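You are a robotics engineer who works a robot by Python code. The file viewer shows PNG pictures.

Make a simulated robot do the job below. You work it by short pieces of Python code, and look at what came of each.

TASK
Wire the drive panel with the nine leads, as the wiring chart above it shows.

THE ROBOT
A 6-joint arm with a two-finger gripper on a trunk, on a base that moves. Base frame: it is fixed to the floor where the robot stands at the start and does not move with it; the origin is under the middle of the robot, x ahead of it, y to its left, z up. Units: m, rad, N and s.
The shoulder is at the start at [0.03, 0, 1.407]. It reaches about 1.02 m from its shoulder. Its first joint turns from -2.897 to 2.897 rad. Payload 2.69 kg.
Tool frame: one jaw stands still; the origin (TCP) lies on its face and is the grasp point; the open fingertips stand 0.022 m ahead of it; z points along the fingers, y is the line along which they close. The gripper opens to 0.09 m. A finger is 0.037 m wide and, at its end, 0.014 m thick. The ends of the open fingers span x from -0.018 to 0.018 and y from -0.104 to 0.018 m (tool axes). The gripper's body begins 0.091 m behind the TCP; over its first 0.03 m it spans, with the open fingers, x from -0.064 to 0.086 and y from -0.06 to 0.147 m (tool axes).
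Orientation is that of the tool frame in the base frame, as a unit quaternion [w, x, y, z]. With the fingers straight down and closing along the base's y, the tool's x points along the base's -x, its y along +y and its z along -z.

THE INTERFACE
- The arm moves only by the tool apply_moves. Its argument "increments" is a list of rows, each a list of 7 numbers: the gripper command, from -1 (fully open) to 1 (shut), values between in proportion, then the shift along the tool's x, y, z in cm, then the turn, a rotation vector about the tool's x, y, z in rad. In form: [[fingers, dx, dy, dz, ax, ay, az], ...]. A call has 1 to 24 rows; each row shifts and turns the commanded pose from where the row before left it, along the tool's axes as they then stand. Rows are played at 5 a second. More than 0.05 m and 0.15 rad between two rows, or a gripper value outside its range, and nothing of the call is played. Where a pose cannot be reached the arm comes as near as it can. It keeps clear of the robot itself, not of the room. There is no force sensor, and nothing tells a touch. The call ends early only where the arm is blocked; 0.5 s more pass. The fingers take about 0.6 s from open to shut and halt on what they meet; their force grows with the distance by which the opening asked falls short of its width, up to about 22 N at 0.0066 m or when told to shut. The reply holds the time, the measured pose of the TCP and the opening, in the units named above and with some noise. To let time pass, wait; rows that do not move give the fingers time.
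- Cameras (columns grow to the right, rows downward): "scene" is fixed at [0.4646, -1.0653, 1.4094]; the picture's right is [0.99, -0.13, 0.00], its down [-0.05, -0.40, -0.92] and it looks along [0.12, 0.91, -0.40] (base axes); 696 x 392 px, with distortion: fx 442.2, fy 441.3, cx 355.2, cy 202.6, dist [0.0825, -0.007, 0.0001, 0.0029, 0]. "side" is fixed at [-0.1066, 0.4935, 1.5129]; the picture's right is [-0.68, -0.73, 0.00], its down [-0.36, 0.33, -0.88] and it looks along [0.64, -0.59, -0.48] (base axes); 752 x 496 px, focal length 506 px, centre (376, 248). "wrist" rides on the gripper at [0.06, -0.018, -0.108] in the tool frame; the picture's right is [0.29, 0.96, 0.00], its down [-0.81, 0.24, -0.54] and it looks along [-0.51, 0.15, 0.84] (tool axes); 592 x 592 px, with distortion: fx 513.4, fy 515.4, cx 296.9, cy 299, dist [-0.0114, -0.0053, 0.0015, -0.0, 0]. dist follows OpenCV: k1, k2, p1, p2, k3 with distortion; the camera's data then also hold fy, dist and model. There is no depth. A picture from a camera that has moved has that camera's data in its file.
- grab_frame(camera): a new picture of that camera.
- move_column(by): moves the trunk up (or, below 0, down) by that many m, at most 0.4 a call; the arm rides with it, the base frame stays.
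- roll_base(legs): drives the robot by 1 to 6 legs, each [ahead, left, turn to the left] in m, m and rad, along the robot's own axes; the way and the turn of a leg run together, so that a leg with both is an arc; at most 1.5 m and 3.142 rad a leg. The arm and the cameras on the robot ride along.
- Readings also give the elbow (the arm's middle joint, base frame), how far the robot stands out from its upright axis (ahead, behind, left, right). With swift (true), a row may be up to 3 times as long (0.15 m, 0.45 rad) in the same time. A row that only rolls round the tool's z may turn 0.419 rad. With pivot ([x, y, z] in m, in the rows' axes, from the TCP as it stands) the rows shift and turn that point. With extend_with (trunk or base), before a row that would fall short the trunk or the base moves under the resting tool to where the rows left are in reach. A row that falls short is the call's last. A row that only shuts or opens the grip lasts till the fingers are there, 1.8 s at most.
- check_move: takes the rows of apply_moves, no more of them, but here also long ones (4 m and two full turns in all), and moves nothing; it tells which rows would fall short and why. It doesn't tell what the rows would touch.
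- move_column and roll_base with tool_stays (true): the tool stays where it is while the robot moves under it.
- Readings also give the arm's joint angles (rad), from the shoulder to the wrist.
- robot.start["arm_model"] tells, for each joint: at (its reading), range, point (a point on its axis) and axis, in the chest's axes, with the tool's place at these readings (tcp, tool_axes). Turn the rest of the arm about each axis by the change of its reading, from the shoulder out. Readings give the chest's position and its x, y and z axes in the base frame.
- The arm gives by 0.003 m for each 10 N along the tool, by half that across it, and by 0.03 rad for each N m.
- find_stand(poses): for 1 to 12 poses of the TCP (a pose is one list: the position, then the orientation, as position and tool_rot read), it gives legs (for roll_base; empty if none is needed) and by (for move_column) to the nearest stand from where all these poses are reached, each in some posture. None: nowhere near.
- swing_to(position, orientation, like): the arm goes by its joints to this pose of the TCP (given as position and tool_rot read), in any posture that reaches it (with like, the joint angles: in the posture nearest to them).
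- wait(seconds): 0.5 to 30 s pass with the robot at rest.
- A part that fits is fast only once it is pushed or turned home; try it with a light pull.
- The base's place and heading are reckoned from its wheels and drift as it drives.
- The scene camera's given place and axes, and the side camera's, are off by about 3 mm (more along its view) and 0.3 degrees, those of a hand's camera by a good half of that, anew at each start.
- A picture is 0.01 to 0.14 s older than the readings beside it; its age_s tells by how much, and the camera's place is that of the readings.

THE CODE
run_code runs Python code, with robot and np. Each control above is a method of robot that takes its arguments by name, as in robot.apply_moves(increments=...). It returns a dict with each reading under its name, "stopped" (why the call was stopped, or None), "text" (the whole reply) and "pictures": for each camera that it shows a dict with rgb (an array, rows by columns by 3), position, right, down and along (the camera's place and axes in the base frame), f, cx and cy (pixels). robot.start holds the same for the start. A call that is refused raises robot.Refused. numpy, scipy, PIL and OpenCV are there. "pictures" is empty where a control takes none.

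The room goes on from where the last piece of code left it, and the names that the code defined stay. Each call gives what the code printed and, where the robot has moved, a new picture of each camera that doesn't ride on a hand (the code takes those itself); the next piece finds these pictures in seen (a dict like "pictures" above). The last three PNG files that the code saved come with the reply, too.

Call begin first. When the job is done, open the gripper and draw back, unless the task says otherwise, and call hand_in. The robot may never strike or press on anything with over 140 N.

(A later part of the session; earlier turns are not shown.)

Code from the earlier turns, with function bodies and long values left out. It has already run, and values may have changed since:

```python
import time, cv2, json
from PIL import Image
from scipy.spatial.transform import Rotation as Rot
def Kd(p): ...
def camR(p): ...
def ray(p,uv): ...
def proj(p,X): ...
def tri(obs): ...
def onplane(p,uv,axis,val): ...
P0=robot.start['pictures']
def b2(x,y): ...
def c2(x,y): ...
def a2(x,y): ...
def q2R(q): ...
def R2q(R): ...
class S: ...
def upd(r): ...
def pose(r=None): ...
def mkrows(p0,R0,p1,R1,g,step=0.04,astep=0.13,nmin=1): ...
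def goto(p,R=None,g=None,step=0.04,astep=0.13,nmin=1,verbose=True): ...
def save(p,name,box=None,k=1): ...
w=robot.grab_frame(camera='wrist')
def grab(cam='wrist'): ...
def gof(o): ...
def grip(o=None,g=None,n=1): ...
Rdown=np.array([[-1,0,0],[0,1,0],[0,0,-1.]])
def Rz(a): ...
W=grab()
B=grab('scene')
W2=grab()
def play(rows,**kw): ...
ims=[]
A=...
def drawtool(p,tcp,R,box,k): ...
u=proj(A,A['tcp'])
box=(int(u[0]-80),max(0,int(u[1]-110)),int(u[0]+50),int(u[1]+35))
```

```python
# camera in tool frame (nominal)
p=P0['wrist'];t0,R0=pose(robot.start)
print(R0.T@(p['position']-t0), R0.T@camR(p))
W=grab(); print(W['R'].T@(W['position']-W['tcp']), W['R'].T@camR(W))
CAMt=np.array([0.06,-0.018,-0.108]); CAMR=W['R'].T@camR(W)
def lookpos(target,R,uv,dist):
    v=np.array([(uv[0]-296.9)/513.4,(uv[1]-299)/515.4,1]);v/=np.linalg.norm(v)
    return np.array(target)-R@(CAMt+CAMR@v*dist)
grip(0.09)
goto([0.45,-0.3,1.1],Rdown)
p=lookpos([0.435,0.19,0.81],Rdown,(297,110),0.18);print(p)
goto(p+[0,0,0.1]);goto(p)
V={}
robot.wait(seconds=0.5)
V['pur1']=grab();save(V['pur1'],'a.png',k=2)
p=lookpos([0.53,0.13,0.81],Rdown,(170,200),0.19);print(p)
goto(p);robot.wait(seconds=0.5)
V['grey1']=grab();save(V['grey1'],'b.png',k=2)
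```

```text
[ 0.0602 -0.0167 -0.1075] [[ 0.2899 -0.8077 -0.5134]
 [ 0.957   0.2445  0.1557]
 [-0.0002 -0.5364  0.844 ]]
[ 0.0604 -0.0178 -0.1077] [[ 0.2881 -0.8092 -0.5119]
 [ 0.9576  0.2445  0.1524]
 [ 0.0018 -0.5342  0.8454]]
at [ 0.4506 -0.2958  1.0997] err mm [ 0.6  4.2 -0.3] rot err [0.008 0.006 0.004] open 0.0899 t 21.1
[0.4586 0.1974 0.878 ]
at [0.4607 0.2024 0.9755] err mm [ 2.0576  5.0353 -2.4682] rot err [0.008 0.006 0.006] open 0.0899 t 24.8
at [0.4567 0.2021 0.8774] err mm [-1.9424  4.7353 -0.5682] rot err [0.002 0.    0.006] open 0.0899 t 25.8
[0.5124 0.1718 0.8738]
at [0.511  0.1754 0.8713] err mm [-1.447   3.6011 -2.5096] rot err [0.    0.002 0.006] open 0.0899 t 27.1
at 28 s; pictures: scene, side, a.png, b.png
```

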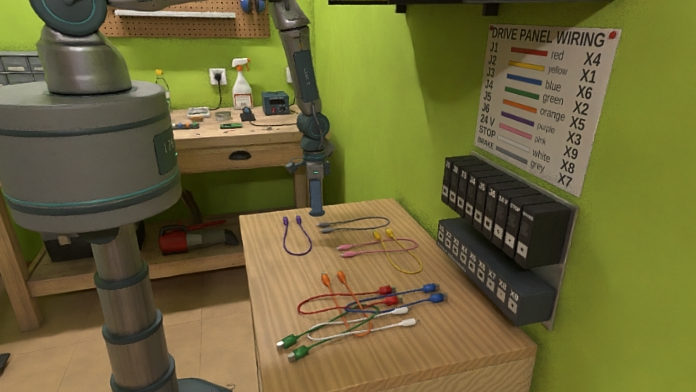

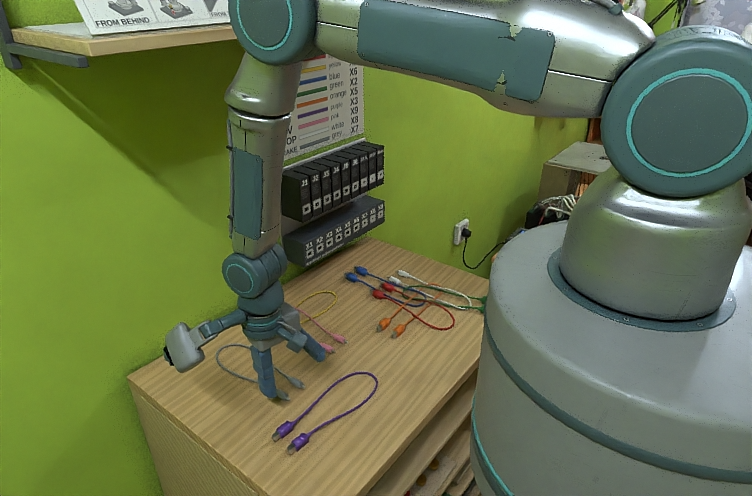

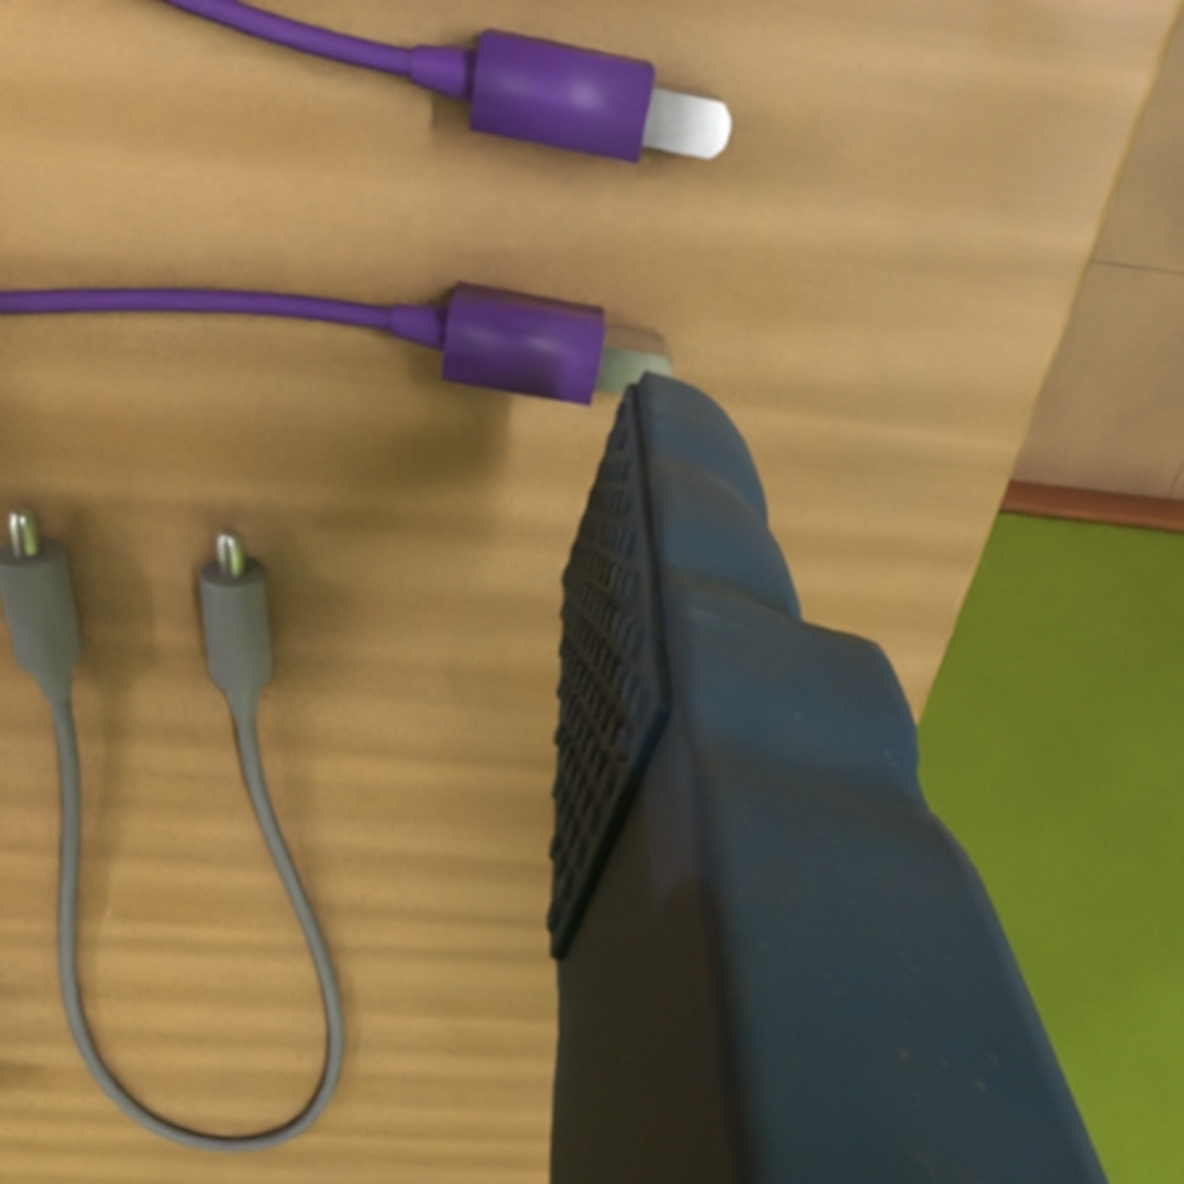

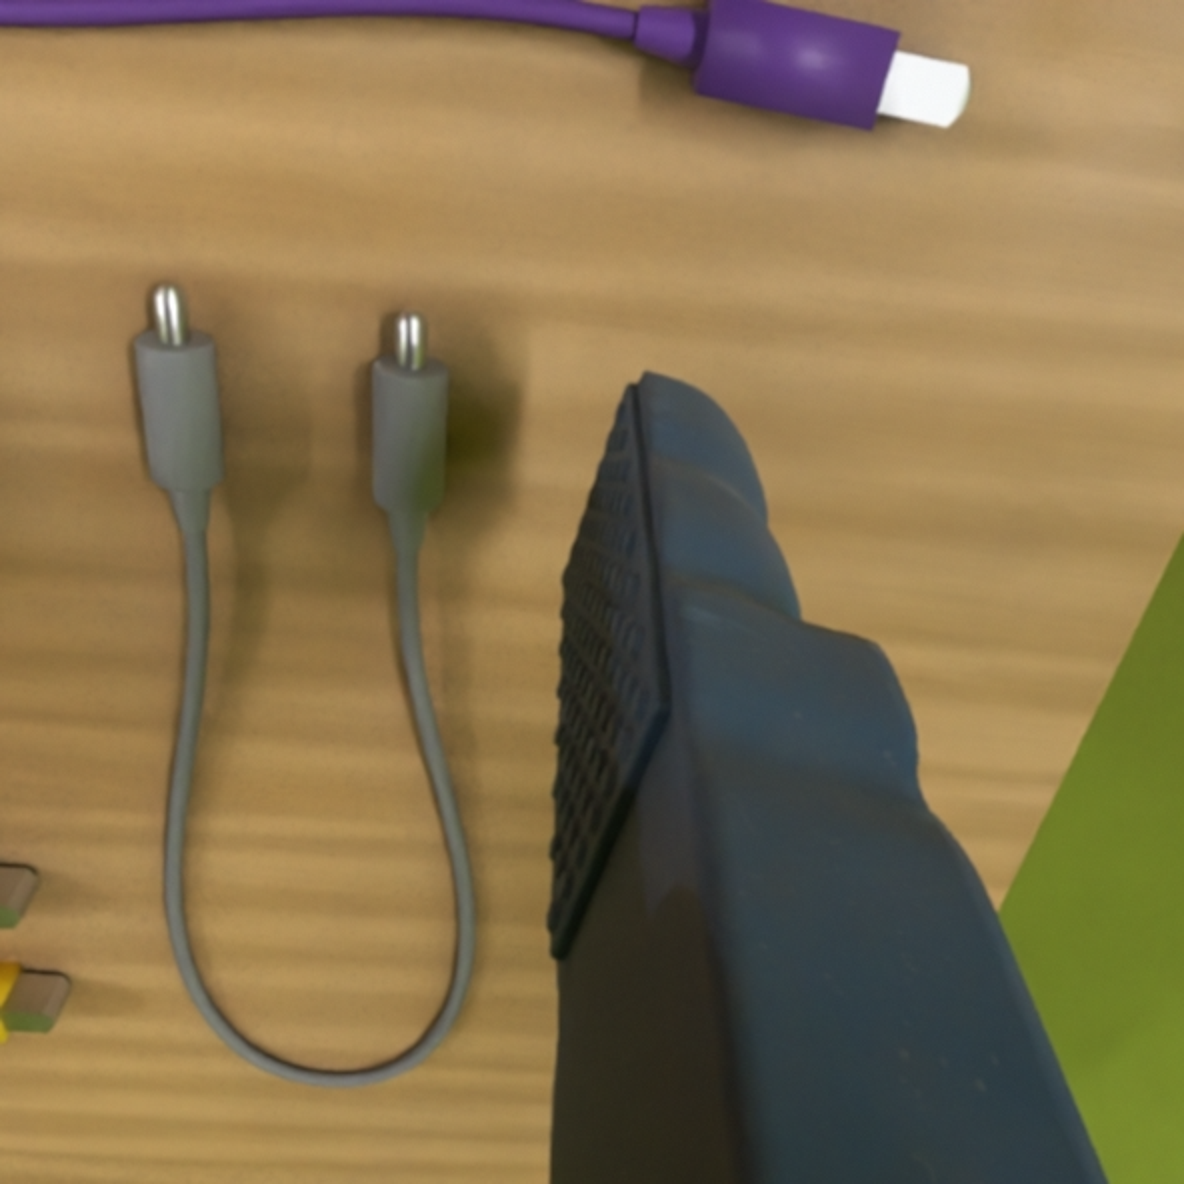

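```python
t=time.time()
L=[robot.wait(seconds=0.5) for i in range(12)]
print(time.time()-t)
pp=np.array([r['position'] for r in L]);print(pp.mean(0),pp.std(0)*1000)
print(np.array([r['tool_rot'] for r in L]).std(0), np.array([r['joint angles'] for r in L]).std(0), np.array([r['chest position'] for r in L]).std(0))
t=time.time()
G=[robot.grab_frame(camera='wrist')['pictures']['wrist'] for i in range(10)]
print(time.time()-t)
pp=np.array([r['position'] for r in G]);print(pp.mean(0),pp.std(0)*1000)
print(np.array([r['along'] for r in G]).std(0),np.array([r['right'] for r in G]).std(0))
print(L[-1]['text'])
st=np.array([g['rgb'] for g in G],float);print(st.std(0).mean())
```

```text
4.092965364456177
[0.5109 0.1753 0.8714] [0.0433 0.0276 0.    ]
[0. 0. 0. 0.] [0. 0. 0. 0. 0. 0. 0.] [0. 0. 0.]
34.92237567901611
[0.4516 0.1575 0.9801] [0. 0. 0.]
[0. 0. 0.] [0. 0. 0.]
clock: 33.7
position: [0.5109, 0.1753, 0.8714]
tool_rot: [0.001, 0.003, 1.0, -0.001]
opening: 0.0899
joint angles: [-0.351, 1.312, 0.0, 1.651, -0.019, 0.175, 0.374]
elbow: [0.4068, 0.139, 1.4713]
trunk travel left (down, up): [-0.476, 0.064]
robot x, y, heading: [-0.0004, -0.0013, -0.002]
stands out: [0.599, 0.27, 0.336, 0.27]
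chest position: [0.0042, 0.0007, 1.4087]
chest axes: [[1.0, 0.0, -0.0036], [0.0, 1.0, -0.0012], [0.0036, 0.0012, 1.0]]
5.408822596691201
at 34 s; pictures: scene, side
```

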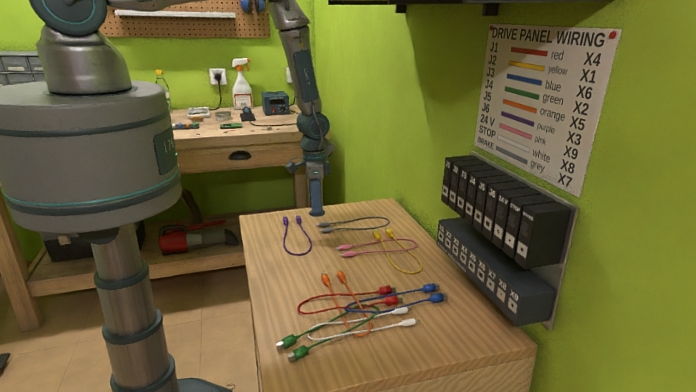

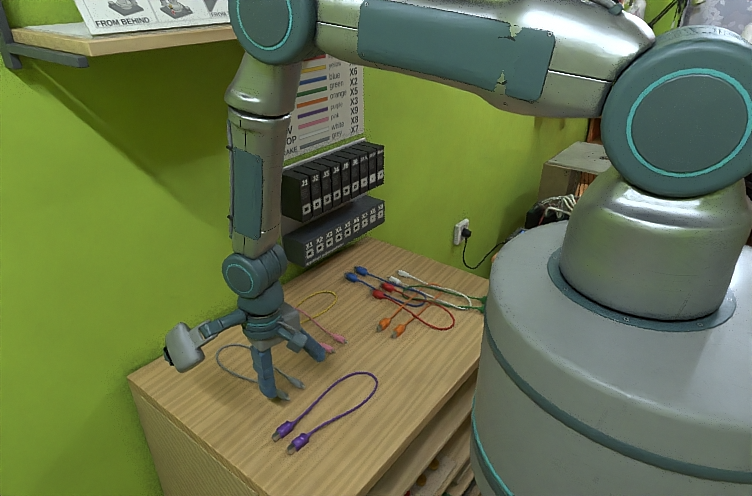

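```python
YAW=np.arctan2(0.0475,0.2847);print(np.degrees(YAW))
def Ry(a): return Rot.from_rotvec([0,a,0]).as_matrix()
def Rx(a): return Rot.from_rotvec([a,0,0]).as_matrix()
def RT(yaw,pitch,roll=0): return Rz(yaw)@Rx(roll)@Ry(-pitch)@Rdown
NP=np.array([np.cos(YAW),np.sin(YAW),0]);LP=np.array([-np.sin(YAW),np.cos(YAW),0]);UP=np.array([0,0,1.])
O=np.array([0.8043,-0.1255,0.0])
def pan(d,s,z): return O+NP*d-LP*s+UP*z   # d: into the wall, s: to the right of column 1
def settle(t=0.5):
    upd(robot.wait(seconds=t))
def resync():
    settle(); S.cp,S.cR=pose()
resync()
W=grab(); print(W['R'].T@(W['position']-W['tcp']), W['R'].T@camR(W))
goto([0.55,0.1,1.0]);
R=RT(YAW,np.radians(55))
print(robot.check_move(increments=mkrows(S.cp,S.cR,pan(-0.07,0.0,1.0),R,-1))['text'])
goto(pan(-0.12,0.0,1.0),R);print(S.last['text'])
goto(pan(-0.06,0.0,0.97),R);settle()
V['p1']=grab();save(V['p1']['rgb'][::-1,::-1],'a.png',k=2)
```

```text
9.472112453333265
[ 0.059  -0.0185 -0.1088] [[ 0.2885 -0.8078 -0.5139]
 [ 0.9575  0.2429  0.1558]
 [-0.001  -0.537   0.8435]]
at [0.5533 0.097  0.9983] err mm [ 3.3 -3.  -1.7] rot err [-0.002  0.     0.   ] open 0.0899 t 35.5
would fall short: row 3, 4, 5, 6, 7, 8 (row 3: the arm can't take that pose from this posture; short by 0.027 m and 0.087 rad; another posture of the arm reaches the last pose; with extend_with the robot looks for a place from which the rows are in reach)
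STOPPED None ["out of reach, approached as far as the arm can: row 3 (row 3: the arm can't take that pose from this posture; short by 0.033 m and 0.122 rad)"]
at [0.5901 0.0351 1.0015] err mm [-95.8361 180.3481   1.5   ] rot err [0.0657 0.7179 0.1088] open 0.0899 t 36.7
clock: 36.7
position: [0.5901, 0.0351, 1.0015]
tool_rot: [0.12, -0.02, 0.993, 0.006]
opening: 0.0899
joint angles: [-0.061, 1.023, 0.0, 1.864, 0.105, 0.01, -0.082]
elbow: [0.3982, 0.0257, 1.5833]
out of reach, approached as far as the arm can: row 3 (row 3: the arm can't take that pose from this posture; short by 0.033 m and 0.122 rad)
joints allow a turn about the tool's z of: [5.236, -3.665]
trunk travel left (down, up): [-0.476, 0.064]
robot x, y, heading: [-0.0004, -0.0013, -0.002]
stands out: [0.638, 0.27, 0.27, 0.27]
chest position: [0.0057, 0.0009, 1.4072]
chest axes: [[1.0, 0.0, -0.0036], [0.0, 1.0, -0.0003], [0.0036, 0.0003, 1.0]]
at [ 0.7457 -0.1356  0.967 ] err mm [ 0.5819 -0.2259 -3.    ] rot err [-0.0012 -0.0016  0.0012] open 0.0899 t 39.5
at 40 s; pictures: scene, side, a.png
```

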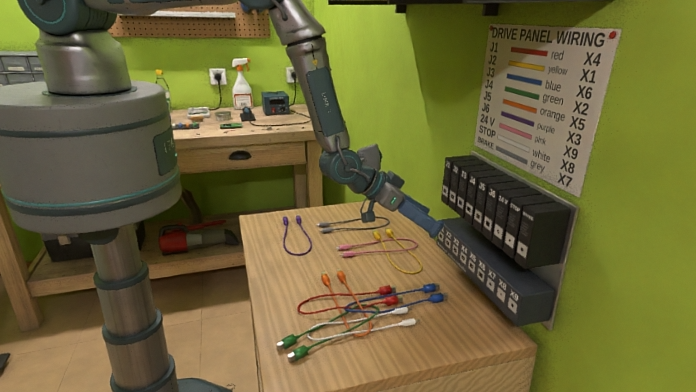

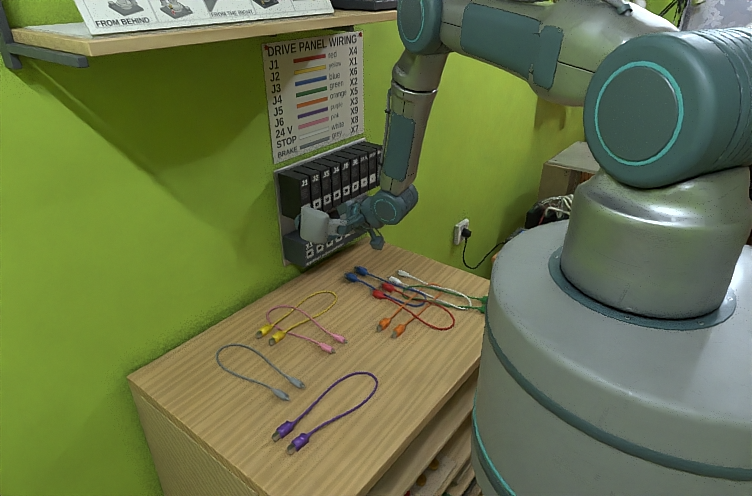

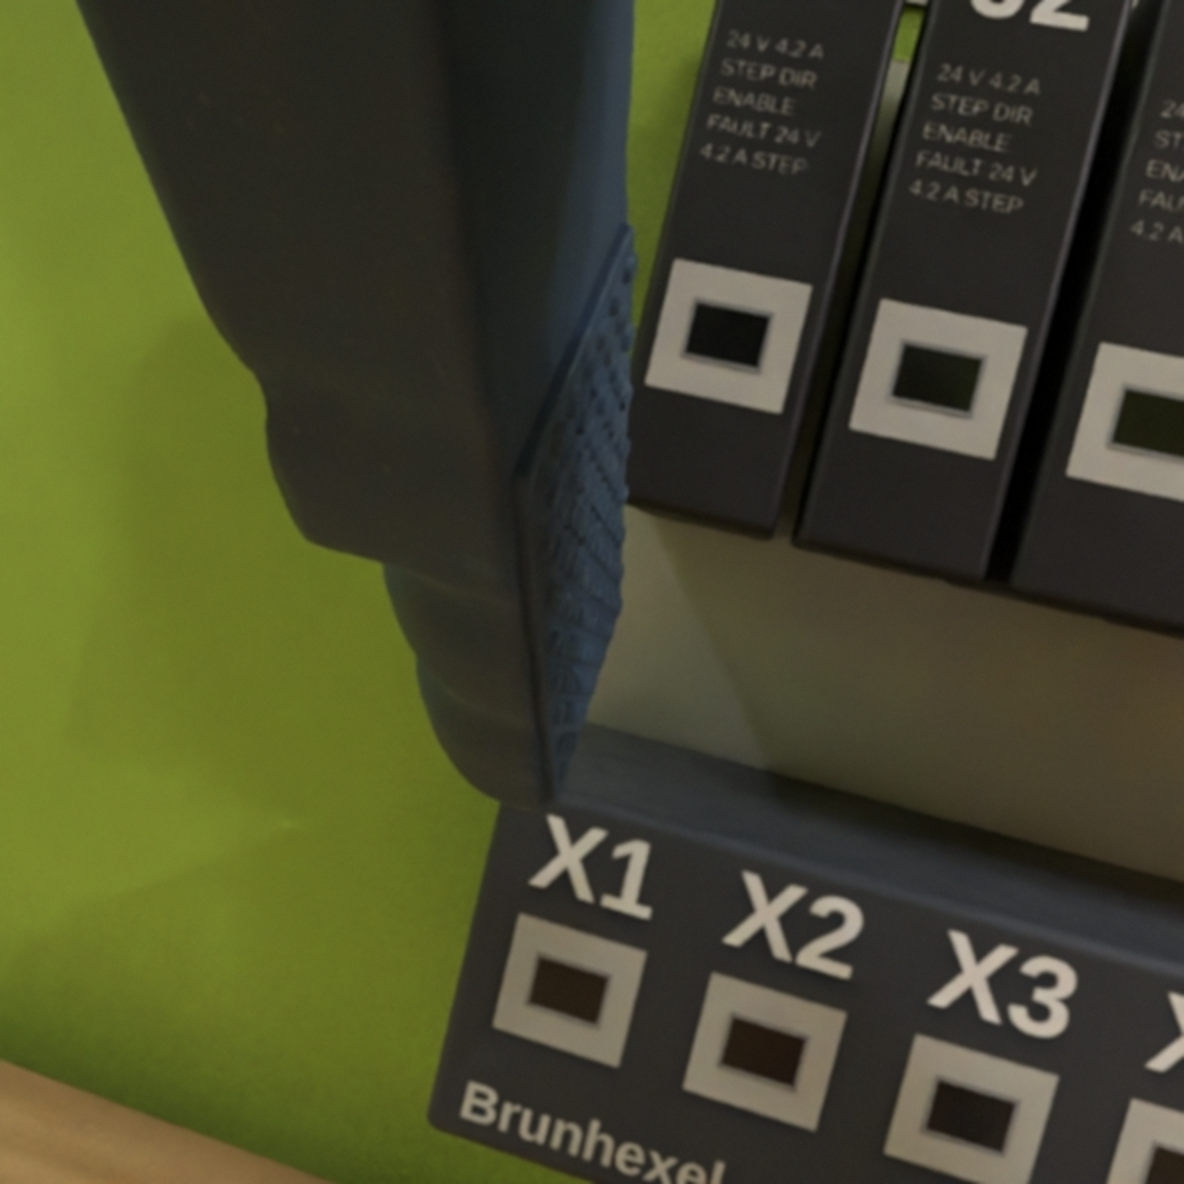

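```python
AM=robot.start['arm_model']
Q0=np.array(AM['at']);AP=np.array(AM['point']);AX=np.array(AM['axis']);RNG=np.array(AM['range'])
T0=np.array(AM['tcp']);TA=np.array(AM['tool_axes']).T
def chest(r=None):
    r=r or S.last
    return np.array(r['chest position']),np.array(r['chest axes']).T
JI=[0,1,3,4,5,6]
def fk(q,ch=None,full=False):
    c,C=ch or chest()
    R=np.eye(3);t=np.zeros(3);pts=[];axs=[]
    for i in JI:
        a=AX[i]/np.linalg.norm(AX[i])
        pts.append(c+C@(R@AP[i]+t));axs.append(C@R@a)
        Ri=Rot.from_rotvec(a*(q[i]-Q0[i])).as_matrix()
        t=t+R@(AP[i]-Ri@AP[i]);R=R@Ri
    p=c+C@(R@T0+t);Rr=C@R@TA
    return (p,Rr,np.array(pts),np.array(axs)) if full else (p,Rr)
def ik(p,R,q0,ch=None,it=60):
    q=np.array(q0,float)
    for k in range(it):
        pp,Rr,pts,axs=fk(q,ch,True)
        e=np.r_[p-pp,0.3*Rot.from_matrix(R@Rr.T).as_rotvec()]
        if np.linalg.norm(e)<1e-5: break
        J=np.vstack([np.cross(axs,pp-pts).T,0.3*axs.T])
        dq=J.T@np.linalg.solve(J@J.T+1e-5*np.eye(6),e)
        dq*=min(1,0.4/np.abs(dq).max())
        q[JI]+=dq
    ok=np.linalg.norm(e)<1e-3 and np.all(q[JI]>=RNG[JI,0]) and np.all(q[JI]<=RNG[JI,1])
    return q,ok
def qnow(): return np.array(S.last['joint angles'])
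p,R=fk(qnow());print(p,pose()[0],Rot.from_matrix(R.T@pose()[1]).as_rotvec(),qnow())
class Fail(Exception): pass
def play(rows,**kw):
    for i in range(0,len(rows),24):
        r=upd(robot.apply_moves(increments=rows[i:i+24],**kw))
        if r['stopped'] or 'out of reach' in r['text'] or 'short' in r['text']:
            print(r['text']); S.cp,S.cR=pose(); raise Fail(str(r['stopped']))
    return r
R=RT(YAW,np.radians(55))
for i,s_ in enumerate([0.09,0.2]):
    goto(pan(-0.06,s_,0.97),R);settle();print(qnow())
    V['p%d'%(i+2)]=W=grab();save(W['rgb'][::-1,::-1],'ab'[i]+'.png',k=2)
    print(W['R'].T@(W['position']-W['tcp']))
```

```text
[ 0.7444 -0.1339  0.9704] [ 0.7458 -0.1358  0.967 ] [-0.0005 -0.0005  0.0037] [ 0.311  1.354  0.     1.51  -0.602 -0.724  0.188]
at [ 0.7573 -0.222   0.9678] err mm [-2.6291  2.147  -2.2   ] rot err [-0.0039 -0.0017  0.0003] open 0.0899 t 41.1
[ 0.445  1.401  0.     1.34  -0.869 -0.663  0.37 ]
[ 0.06   -0.0189 -0.1077]
at [ 0.7756 -0.3312  0.9674] err mm [-2.4316  1.4472 -2.6   ] rot err [0.0012 0.002  0.0022] open 0.0899 t 43.4
[ 0.583  1.52   0.     1.    -1.295 -0.618  0.749]
[ 0.0611 -0.0183 -0.1079]
at 44 s; pictures: scene, side, a.png, b.png
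```

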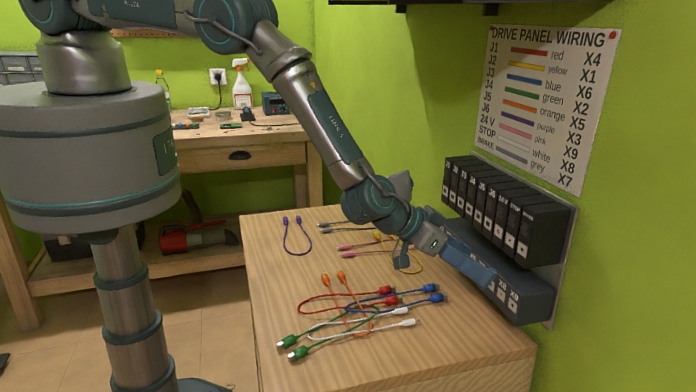

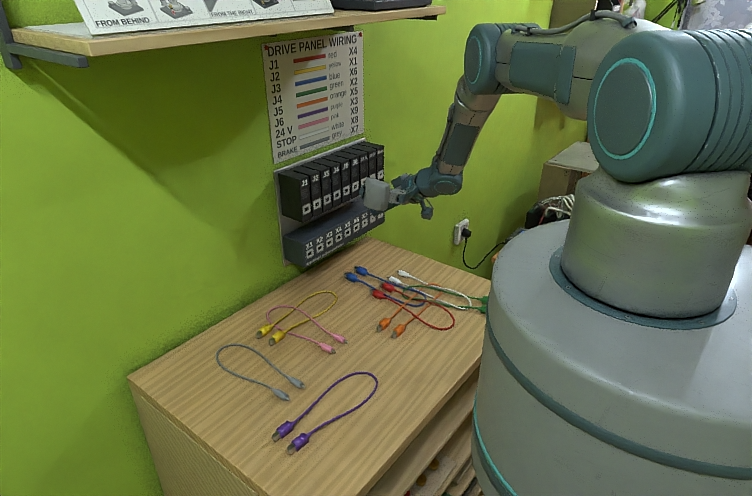

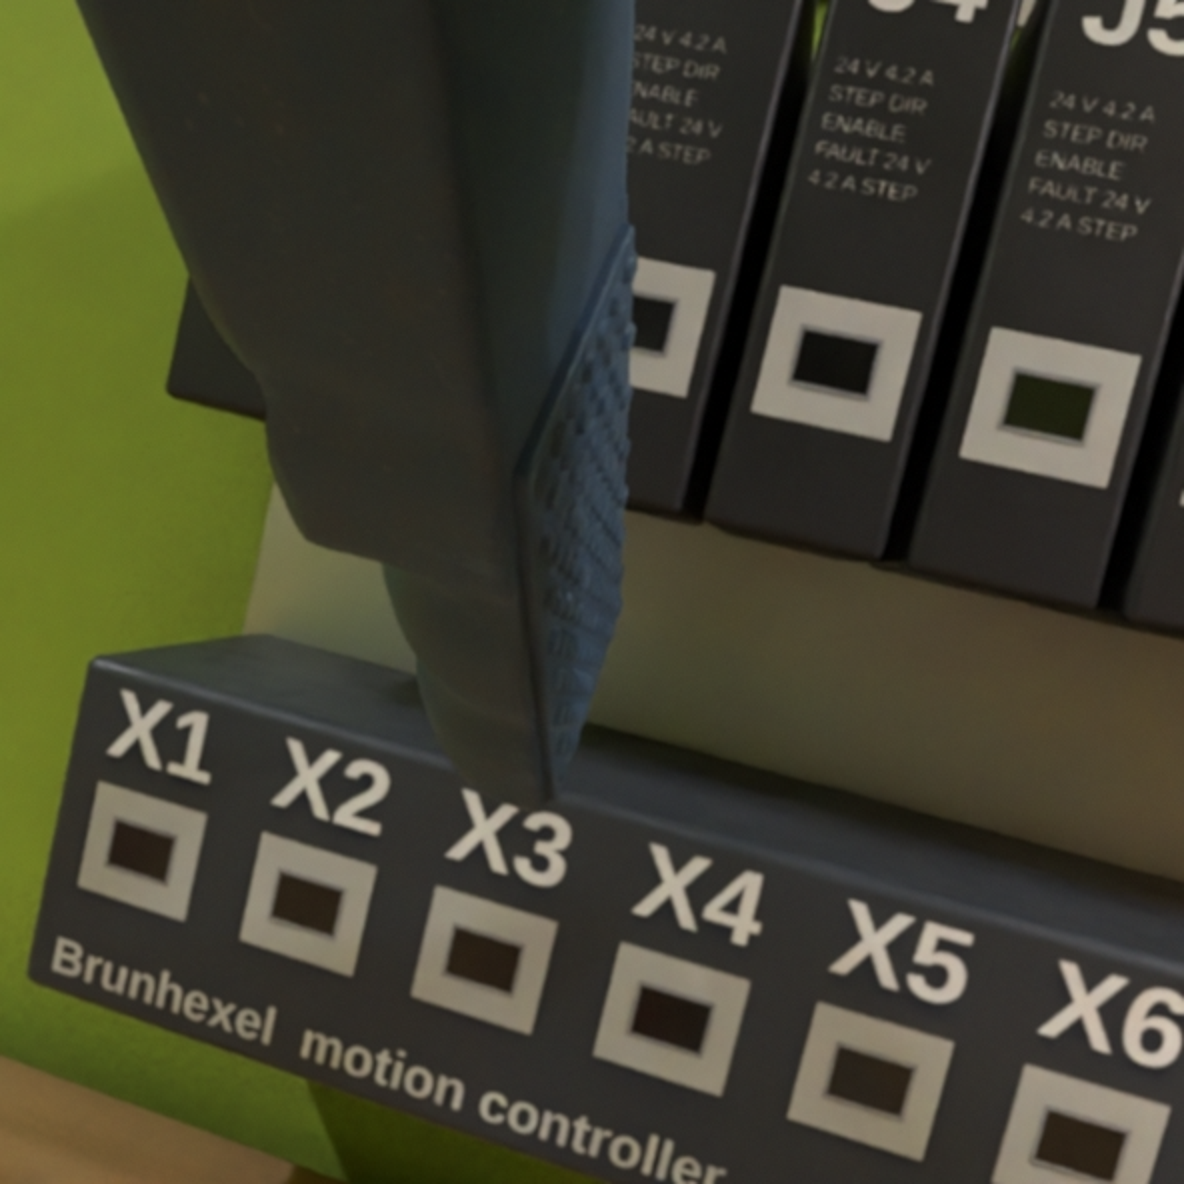

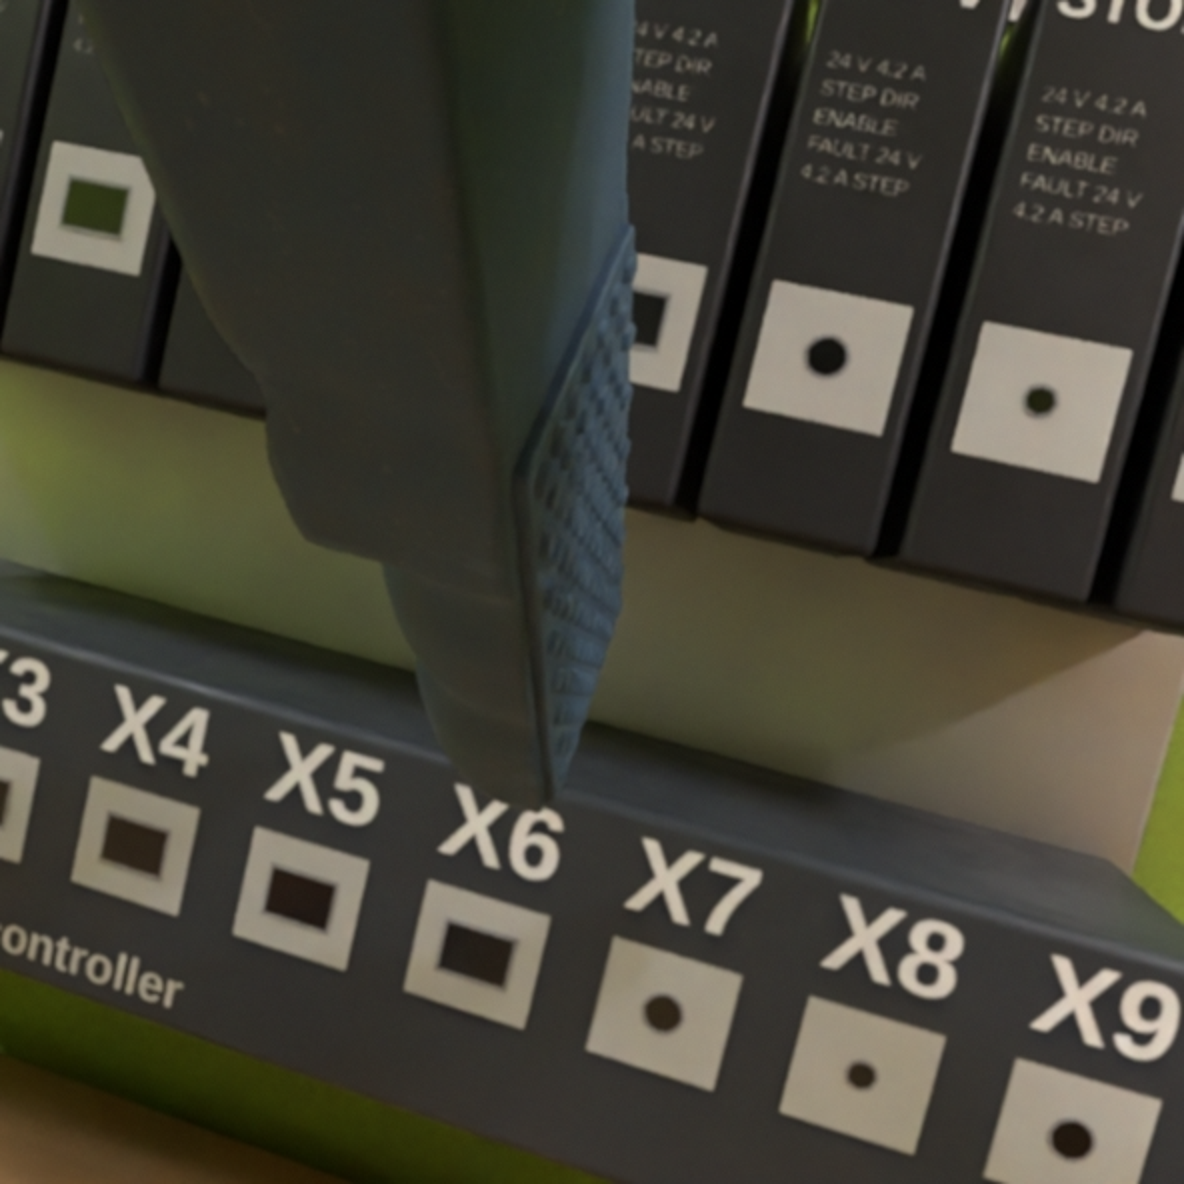

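```python
def pathq(p1,R1,p0=None,R0=None,q=None,n=20):
    p0=S.cp if p0 is None else p0;R0=S.cR if R0 is None else R0;q=qnow() if q is None else q
    rv=Rot.from_matrix(R0.T@R1).as_rotvec();out=[];okk=True
    for t in np.linspace(0,1,n+1)[1:]:
        q,ok=ik(p0+(np.array(p1)-p0)*t,R0@Rot.from_rotvec(rv*t).as_matrix(),q);out.append(q);okk&=ok
    return np.array(out),okk
R=RT(YAW,np.radians(55))
goto(pan(-0.06,0.29,0.97),R);settle();V['p4']=grab();save(V['p4']['rgb'][::-1,::-1],'a.png',k=2)
p=lookpos([0.76,-0.237,0.81],R,(280,70),0.2);print(p)
goto(p+[0,0,0.04],R);goto(p);settle();V['blue1']=grab();save(V['blue1']['rgb'][::-1,::-1],'b.png',(100,380,592,592),k=3)
R2=RT(-0.3,np.radians(55))
p=lookpos([0.70,0.07,0.81],R2,(260,80),0.19);print(p)
Q,ok=pathq(p+[0,0,0.04],R2);print(ok,Q[::3])
```

```text
at [ 0.7934 -0.4217  0.9681] err mm [ 0.5574 -0.2799 -1.9   ] rot err [-0.0015  0.0019  0.0013] open 0.0899 t 45.3
[ 0.7021 -0.2307  0.8864]
at [ 0.7006 -0.2287  0.9214] err mm [-1.4728  1.9842 -5.0255] rot err [0.0004 0.0003 0.0003] open 0.0899 t 47.8
at [ 0.7002 -0.2302  0.8831] err mm [-1.8728  0.4842 -3.3255] rot err [-0.0003 -0.0017  0.0029] open 0.0899 t 48.4
[0.6593 0.1051 0.8775]
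True [[ 0.4706  1.5438  0.      1.3605 -0.7389 -0.7761  0.1943]
 [ 0.3636  1.507   0.      1.4915 -0.4869 -0.8337  0.0817]
 [ 0.2424  1.4817  0.      1.5874 -0.2587 -0.8917  0.023 ]
 [ 0.1092  1.4637  0.      1.6514 -0.0431 -0.9354  0.002 ]
 [-0.0313  1.45    0.      1.6851  0.1688 -0.9553 -0.0006]
 [-0.1732  1.4392  0.      1.689   0.3831 -0.9493 -0.0052]
 [-0.3097  1.4318  0.      1.6635  0.6047 -0.9233 -0.0311]]
at 49 s; pictures: scene, side, a.png, b.png
```

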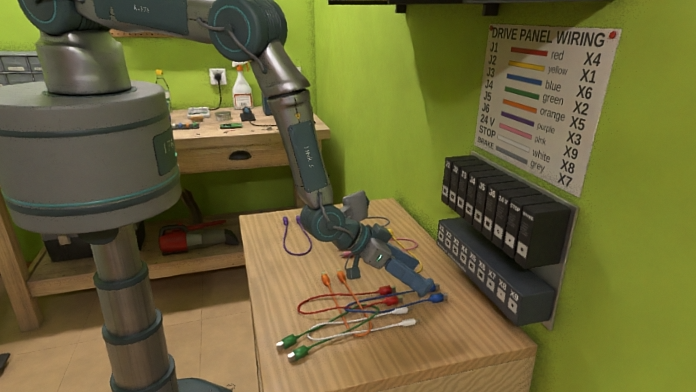

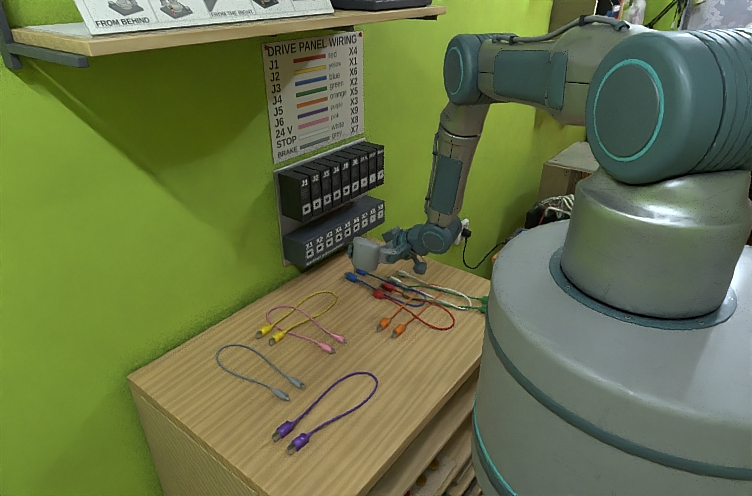

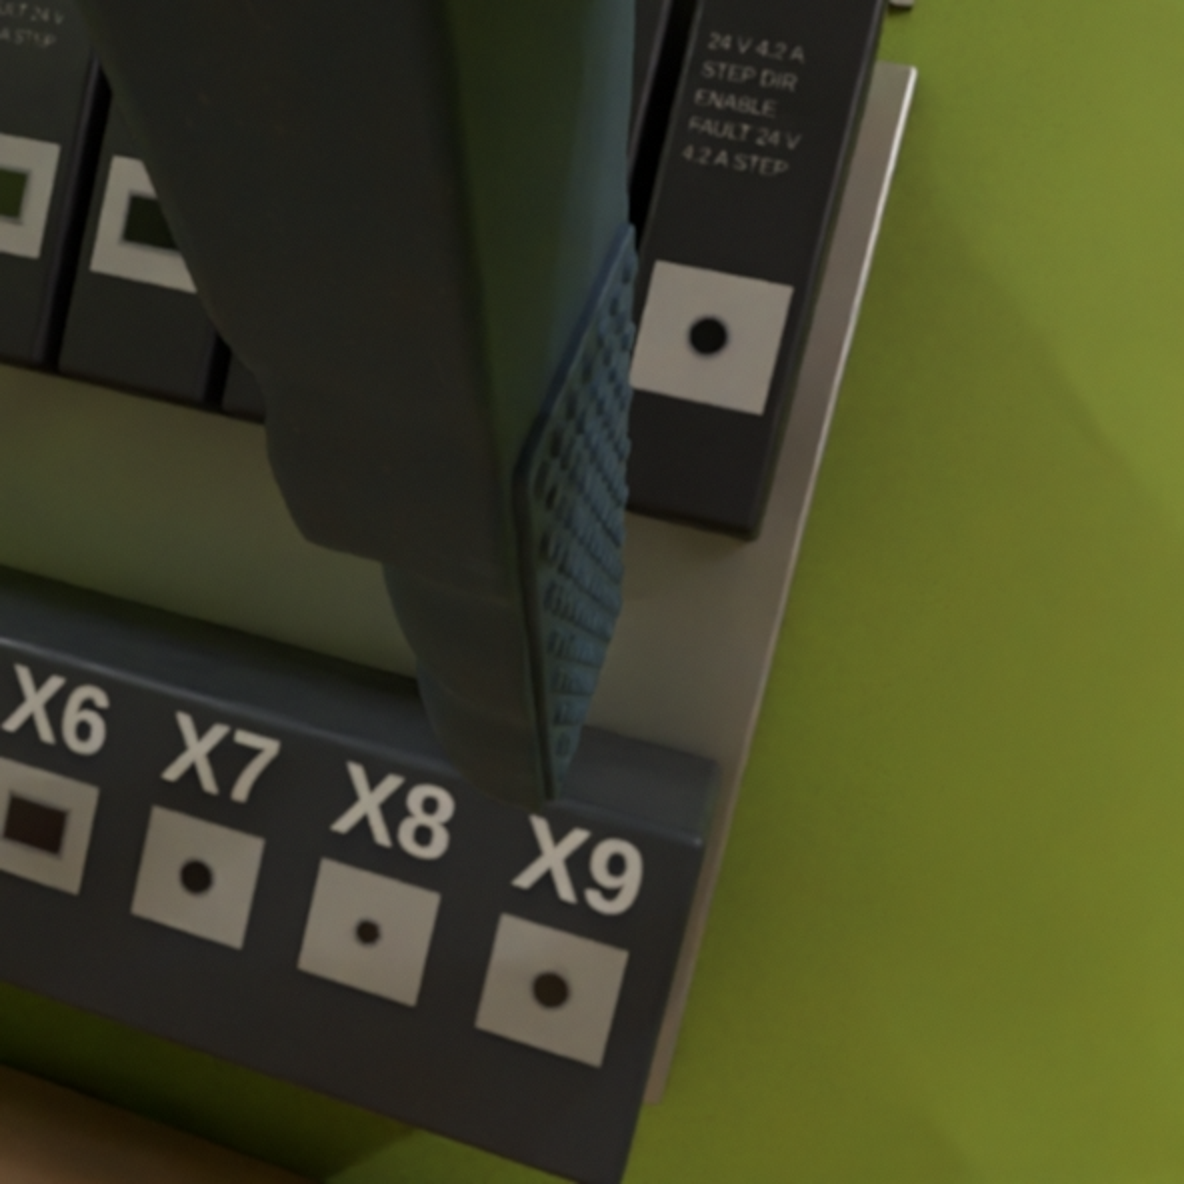

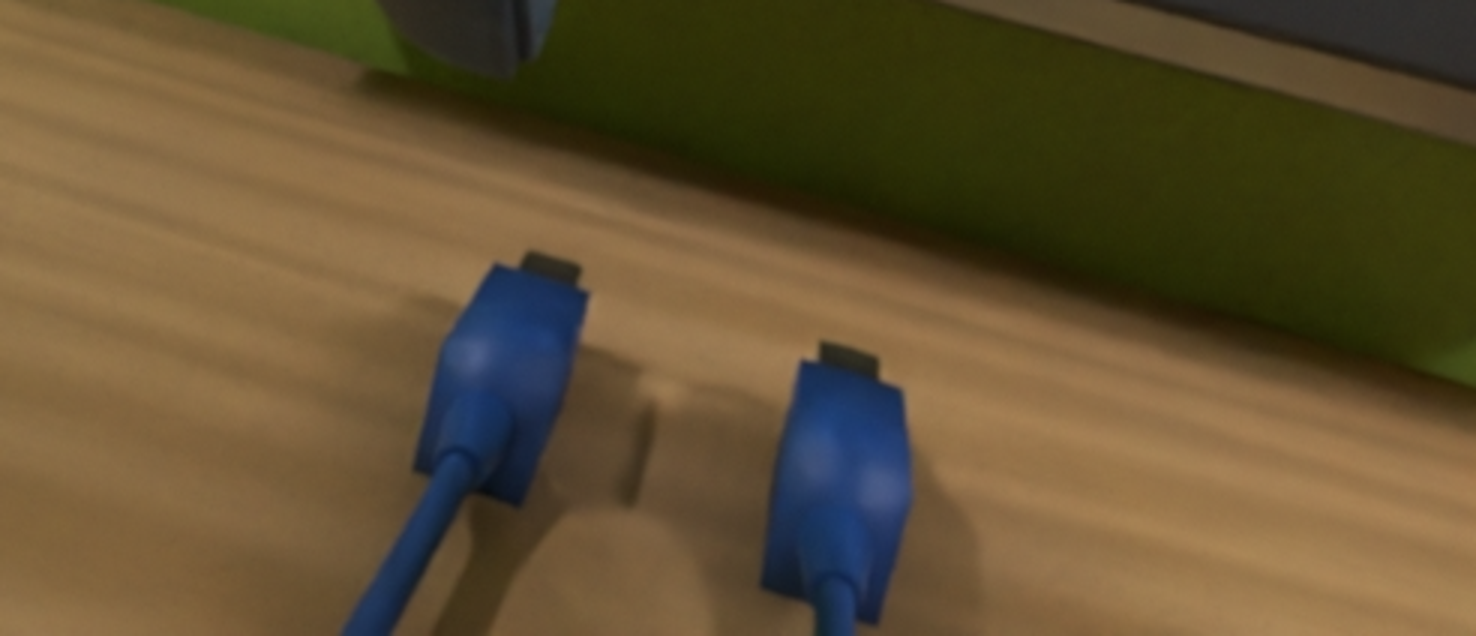

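```python
goto(S.cp+[0,0,0.04]);goto(p+[0,0,0.04],R2);goto(p);settle();V['yel1']=grab();save(V['yel1']['rgb'][::-1,::-1],'a.png',(100,380,592,592),k=3)
R3=RT(-1.1,np.radians(55))
p=lookpos([0.695,0.08,0.81],R3,(260,80),0.19);print(p)
Q,ok=pathq(p+[0,0,0.03],R3);print(ok,Q[::3])
if ok:
    goto(S.cp+[0,0,0.03]);goto(p+[0,0,0.03],R3);goto(p);settle();V['yel2']=grab();save(V['yel2']['rgb'][::-1,::-1],'b.png',(100,380,592,592),k=3)
```

```text
at [ 0.6996 -0.2314  0.9247] err mm [-2.4728 -0.7158 -1.7255] rot err [-0.0014  0.0029  0.0015] open 0.0899 t 49.8
at [0.6582 0.1081 0.9122] err mm [-1.1012  2.9587 -5.3276] rot err [0.0054 0.005  0.0001] open 0.0899 t 52.0
at [0.66   0.1066 0.8767] err mm [ 0.6988  1.4587 -0.8276] rot err [ 0.002  -0.001  -0.0001] open 0.0899 t 53.4
[0.6919 0.1337 0.8775]
True [[-0.362   1.5249  0.      1.5398  0.7372 -0.9027 -0.0587]
 [-0.4006  1.5255  0.      1.4777  0.9412 -0.874  -0.1321]
 [-0.4315  1.5319  0.      1.4018  1.152  -0.8613 -0.2278]
 [-0.4553  1.5451  0.      1.3115  1.3631 -0.8706 -0.3382]
 [-0.4723  1.5668  0.      1.205   1.5656 -0.905  -0.453 ]
 [-0.4832  1.5988  0.      1.0793  1.7512 -0.9657 -0.5633]
 [-0.4888  1.645   0.      0.9273  1.9151 -1.0529 -0.6652]]
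at [0.6604 0.1083 0.9056] err mm [ 1.0988  3.1587 -1.9276] rot err [-0.0004  0.0009 -0.001 ] open 0.0899 t 54.5
at [0.692  0.1356 0.905 ] err mm [ 0.1464  1.9213 -2.5276] rot err [0.0082 0.0032 0.0036] open 0.0899 t 56.4
at [0.6902 0.1337 0.8755] err mm [-1.6536  0.0213 -2.0276] rot err [0.0065 0.0012 0.0026] open 0.0899 t 57.1
at 58 s; pictures: scene, side, a.png, b.png
```

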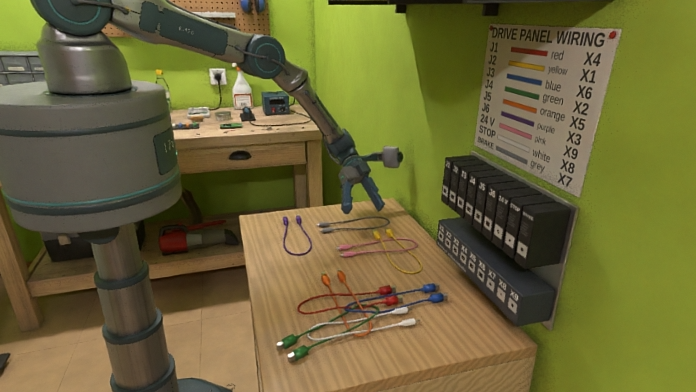

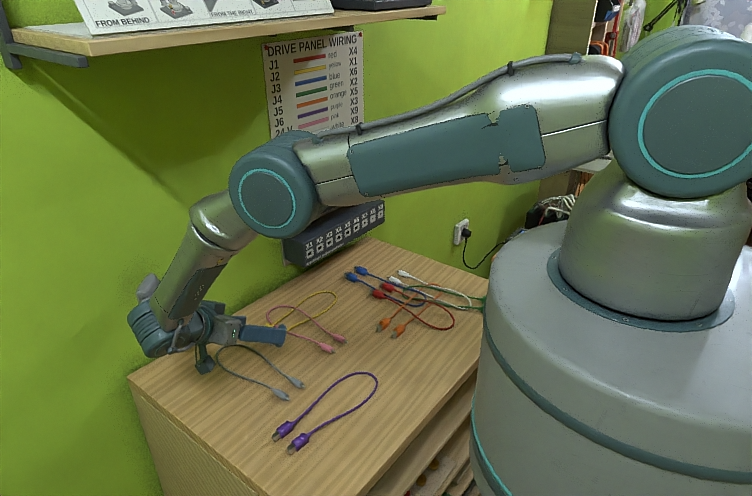

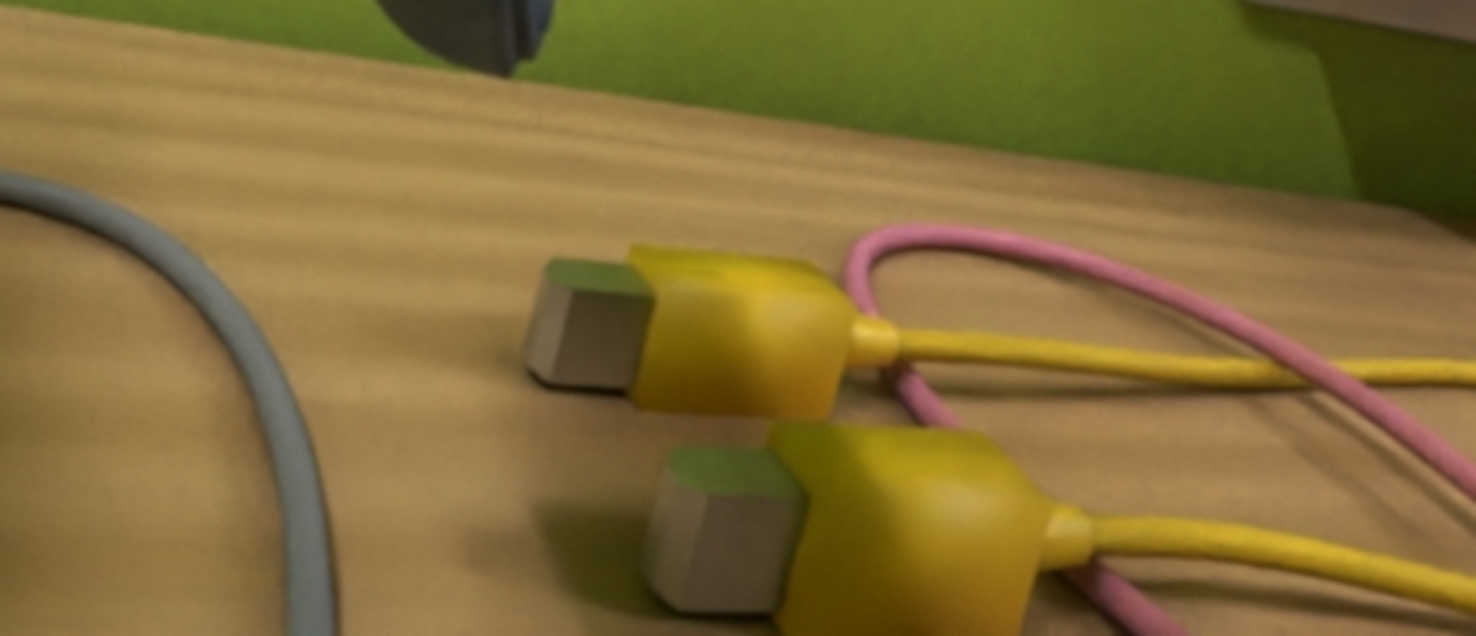

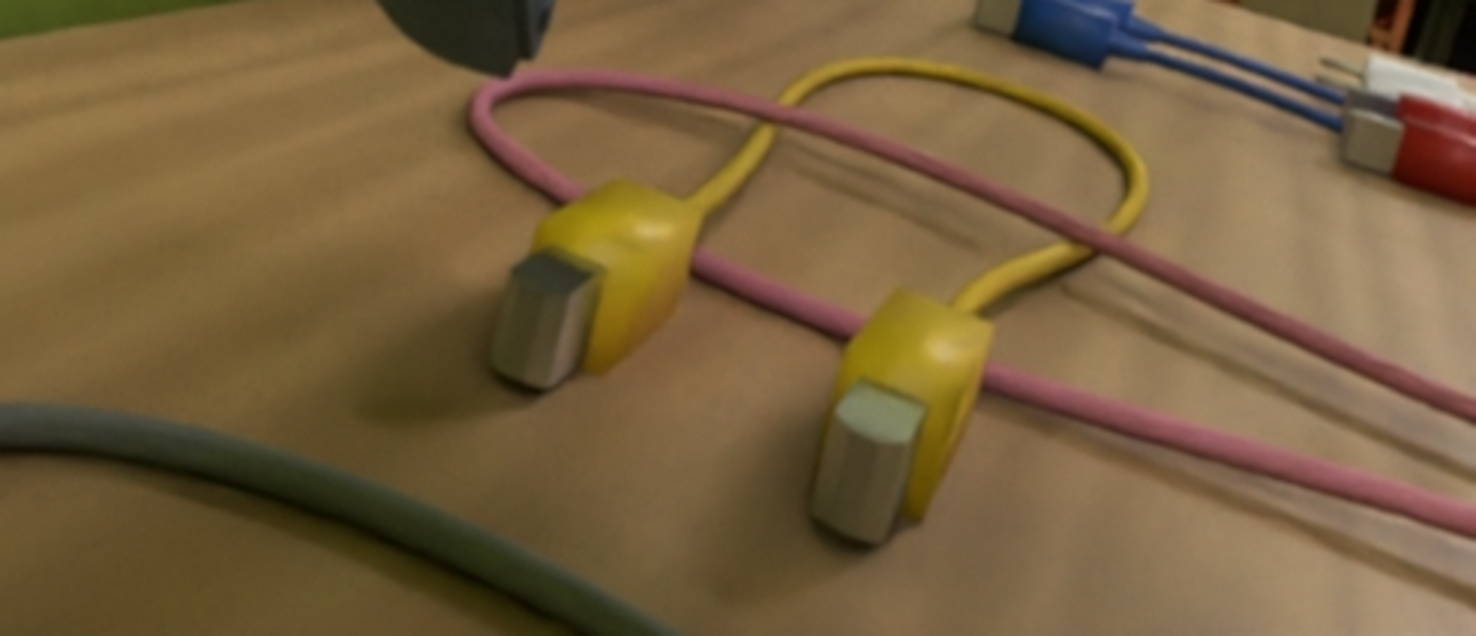

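```python
from scipy.optimize import least_squares
from scipy.ndimage import map_coordinates, gaussian_filter
def fl(x,y,x0=100,y0=380,k=3): # from flipped crop to raw pixel
    return (591-(x0+(x+.5)/k-.5),591-(y0+(y+.5)/k-.5))
y1,y2=V['yel1'],V['yel2']
pts={'far body front bottom near':(fl(635,410),fl(600,378)),'far body rear top near':(fl(857,298),fl(703,210)),'far nose root top near':(fl(655,296),fl(603,270)),'far nose root top far':(fl(632,264),fl(548,249)),
'near nose root top near':(fl(806,494),fl(925,404)),'near body rear top near':(fl(1050,497),fl(995,323)),'near body rear top far':(fl(985,433),fl(903,287))}
for k,(a,b) in pts.items(): print(k,*tri([(y1,a),(y2,b)]))
# bezel detection
def bezels(p):
    g=cv2.cvtColor(p['rgb'],cv2.COLOR_RGB2GRAY);m=((p['rgb'].min(2)>85)).astype(np.uint8)
    cs,_=cv2.findContours(m,cv2.RETR_EXTERNAL,cv2.CHAIN_APPROX_NONE);out=[]
    for c in cs:
        if cv2.contourArea(c)<1500: continue
        a=cv2.approxPolyDP(c,4,True).reshape(-1,2)
        if len(a)==4 and a.min()>2 and a.max()<589 and cv2.contourArea(a)>0.93*cv2.contourArea(c): out.append(a.astype(float))
    return out
for k in ['p1','p2','p3','p4']:
    for a in bezels(V[k]):
        v=ray(V[k],a);o=V[k]['position'];X=o+v*(((O-o)@NP)/(v@NP))[:,None]
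        s_=-(X-O)@LP
        print(k,'s',round(s_.mean()*1000,1),'z',round(X[:,2].mean()*1000,1),'w',round(np.abs(s_-s_.mean()).mean()*2000,1),'h',round(np.abs(X[:,2]-X[:,2].mean()).mean()*2000,1))
goto(S.cp+[0,0,0.08])
```

```text
far body front bottom near [0.7102 0.0764 0.7995] [1.0910420850570637, 1.02941912108058]
far body rear top near [0.7154 0.0507 0.8154] [2.5476910419853374, 2.2605671792467037]
far nose root top near [0.7135 0.0766 0.8123] [1.365742946841743, 1.2955536312926157]
far nose root top far [0.7209 0.0784 0.8124] [2.060163540711934, 2.024646914576067]
near nose root top near [0.673  0.0688 0.813 ] [1.596529963104969, 1.335671534694562]
near body rear top near [0.6753 0.0427 0.8154] [1.5213504907166524, 1.157649425249239]
near body rear top far [0.6874 0.0446 0.8151] [1.1808998591209203, 0.9287000612890712]
p1 s 3.7 z 1017.0 w 24.1 h 21.5
p1 s 40.0 z 1017.3 w 23.9 h 21.8
p1 s 4.1 z 896.2 w 23.6 h 21.0
p1 s 40.3 z 896.3 w 23.5 h 21.3
p2 s 110.9 z 1016.2 w 24.1 h 22.0
p2 s 147.4 z 1016.3 w 24.3 h 22.0
p2 s 2.1 z 894.6 w 23.5 h 21.4
p2 s 38.3 z 894.7 w 23.5 h 21.4
p2 s 74.6 z 894.5 w 23.4 h 21.7
p2 s 111.2 z 894.5 w 23.7 h 21.9
p2 s 147.8 z 894.7 w 23.4 h 22.0
p3 s 218.7 z 1015.8 w 24.2 h 22.2
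p3 s 255.3 z 1016.1 w 24.1 h 22.3
p3 s 110.2 z 893.9 w 23.6 h 21.7
p3 s 146.5 z 894.0 w 23.6 h 21.9
p3 s 182.6 z 894.2 w 23.9 h 21.7
p3 s 219.3 z 894.2 w 23.7 h 21.9
p3 s 255.8 z 894.3 w 23.8 h 21.9
p4 s 290.3 z 1016.1 w 23.8 h 22.0
p4 s 254.0 z 894.0 w 22.9 h 21.3
at [0.6901 0.1365 0.9579] err mm [-1.7536  2.8213  0.3724] rot err [0.0028 0.0009 0.0014] open 0.0899 t 59.3
at 59 s; pictures: scene, side
```

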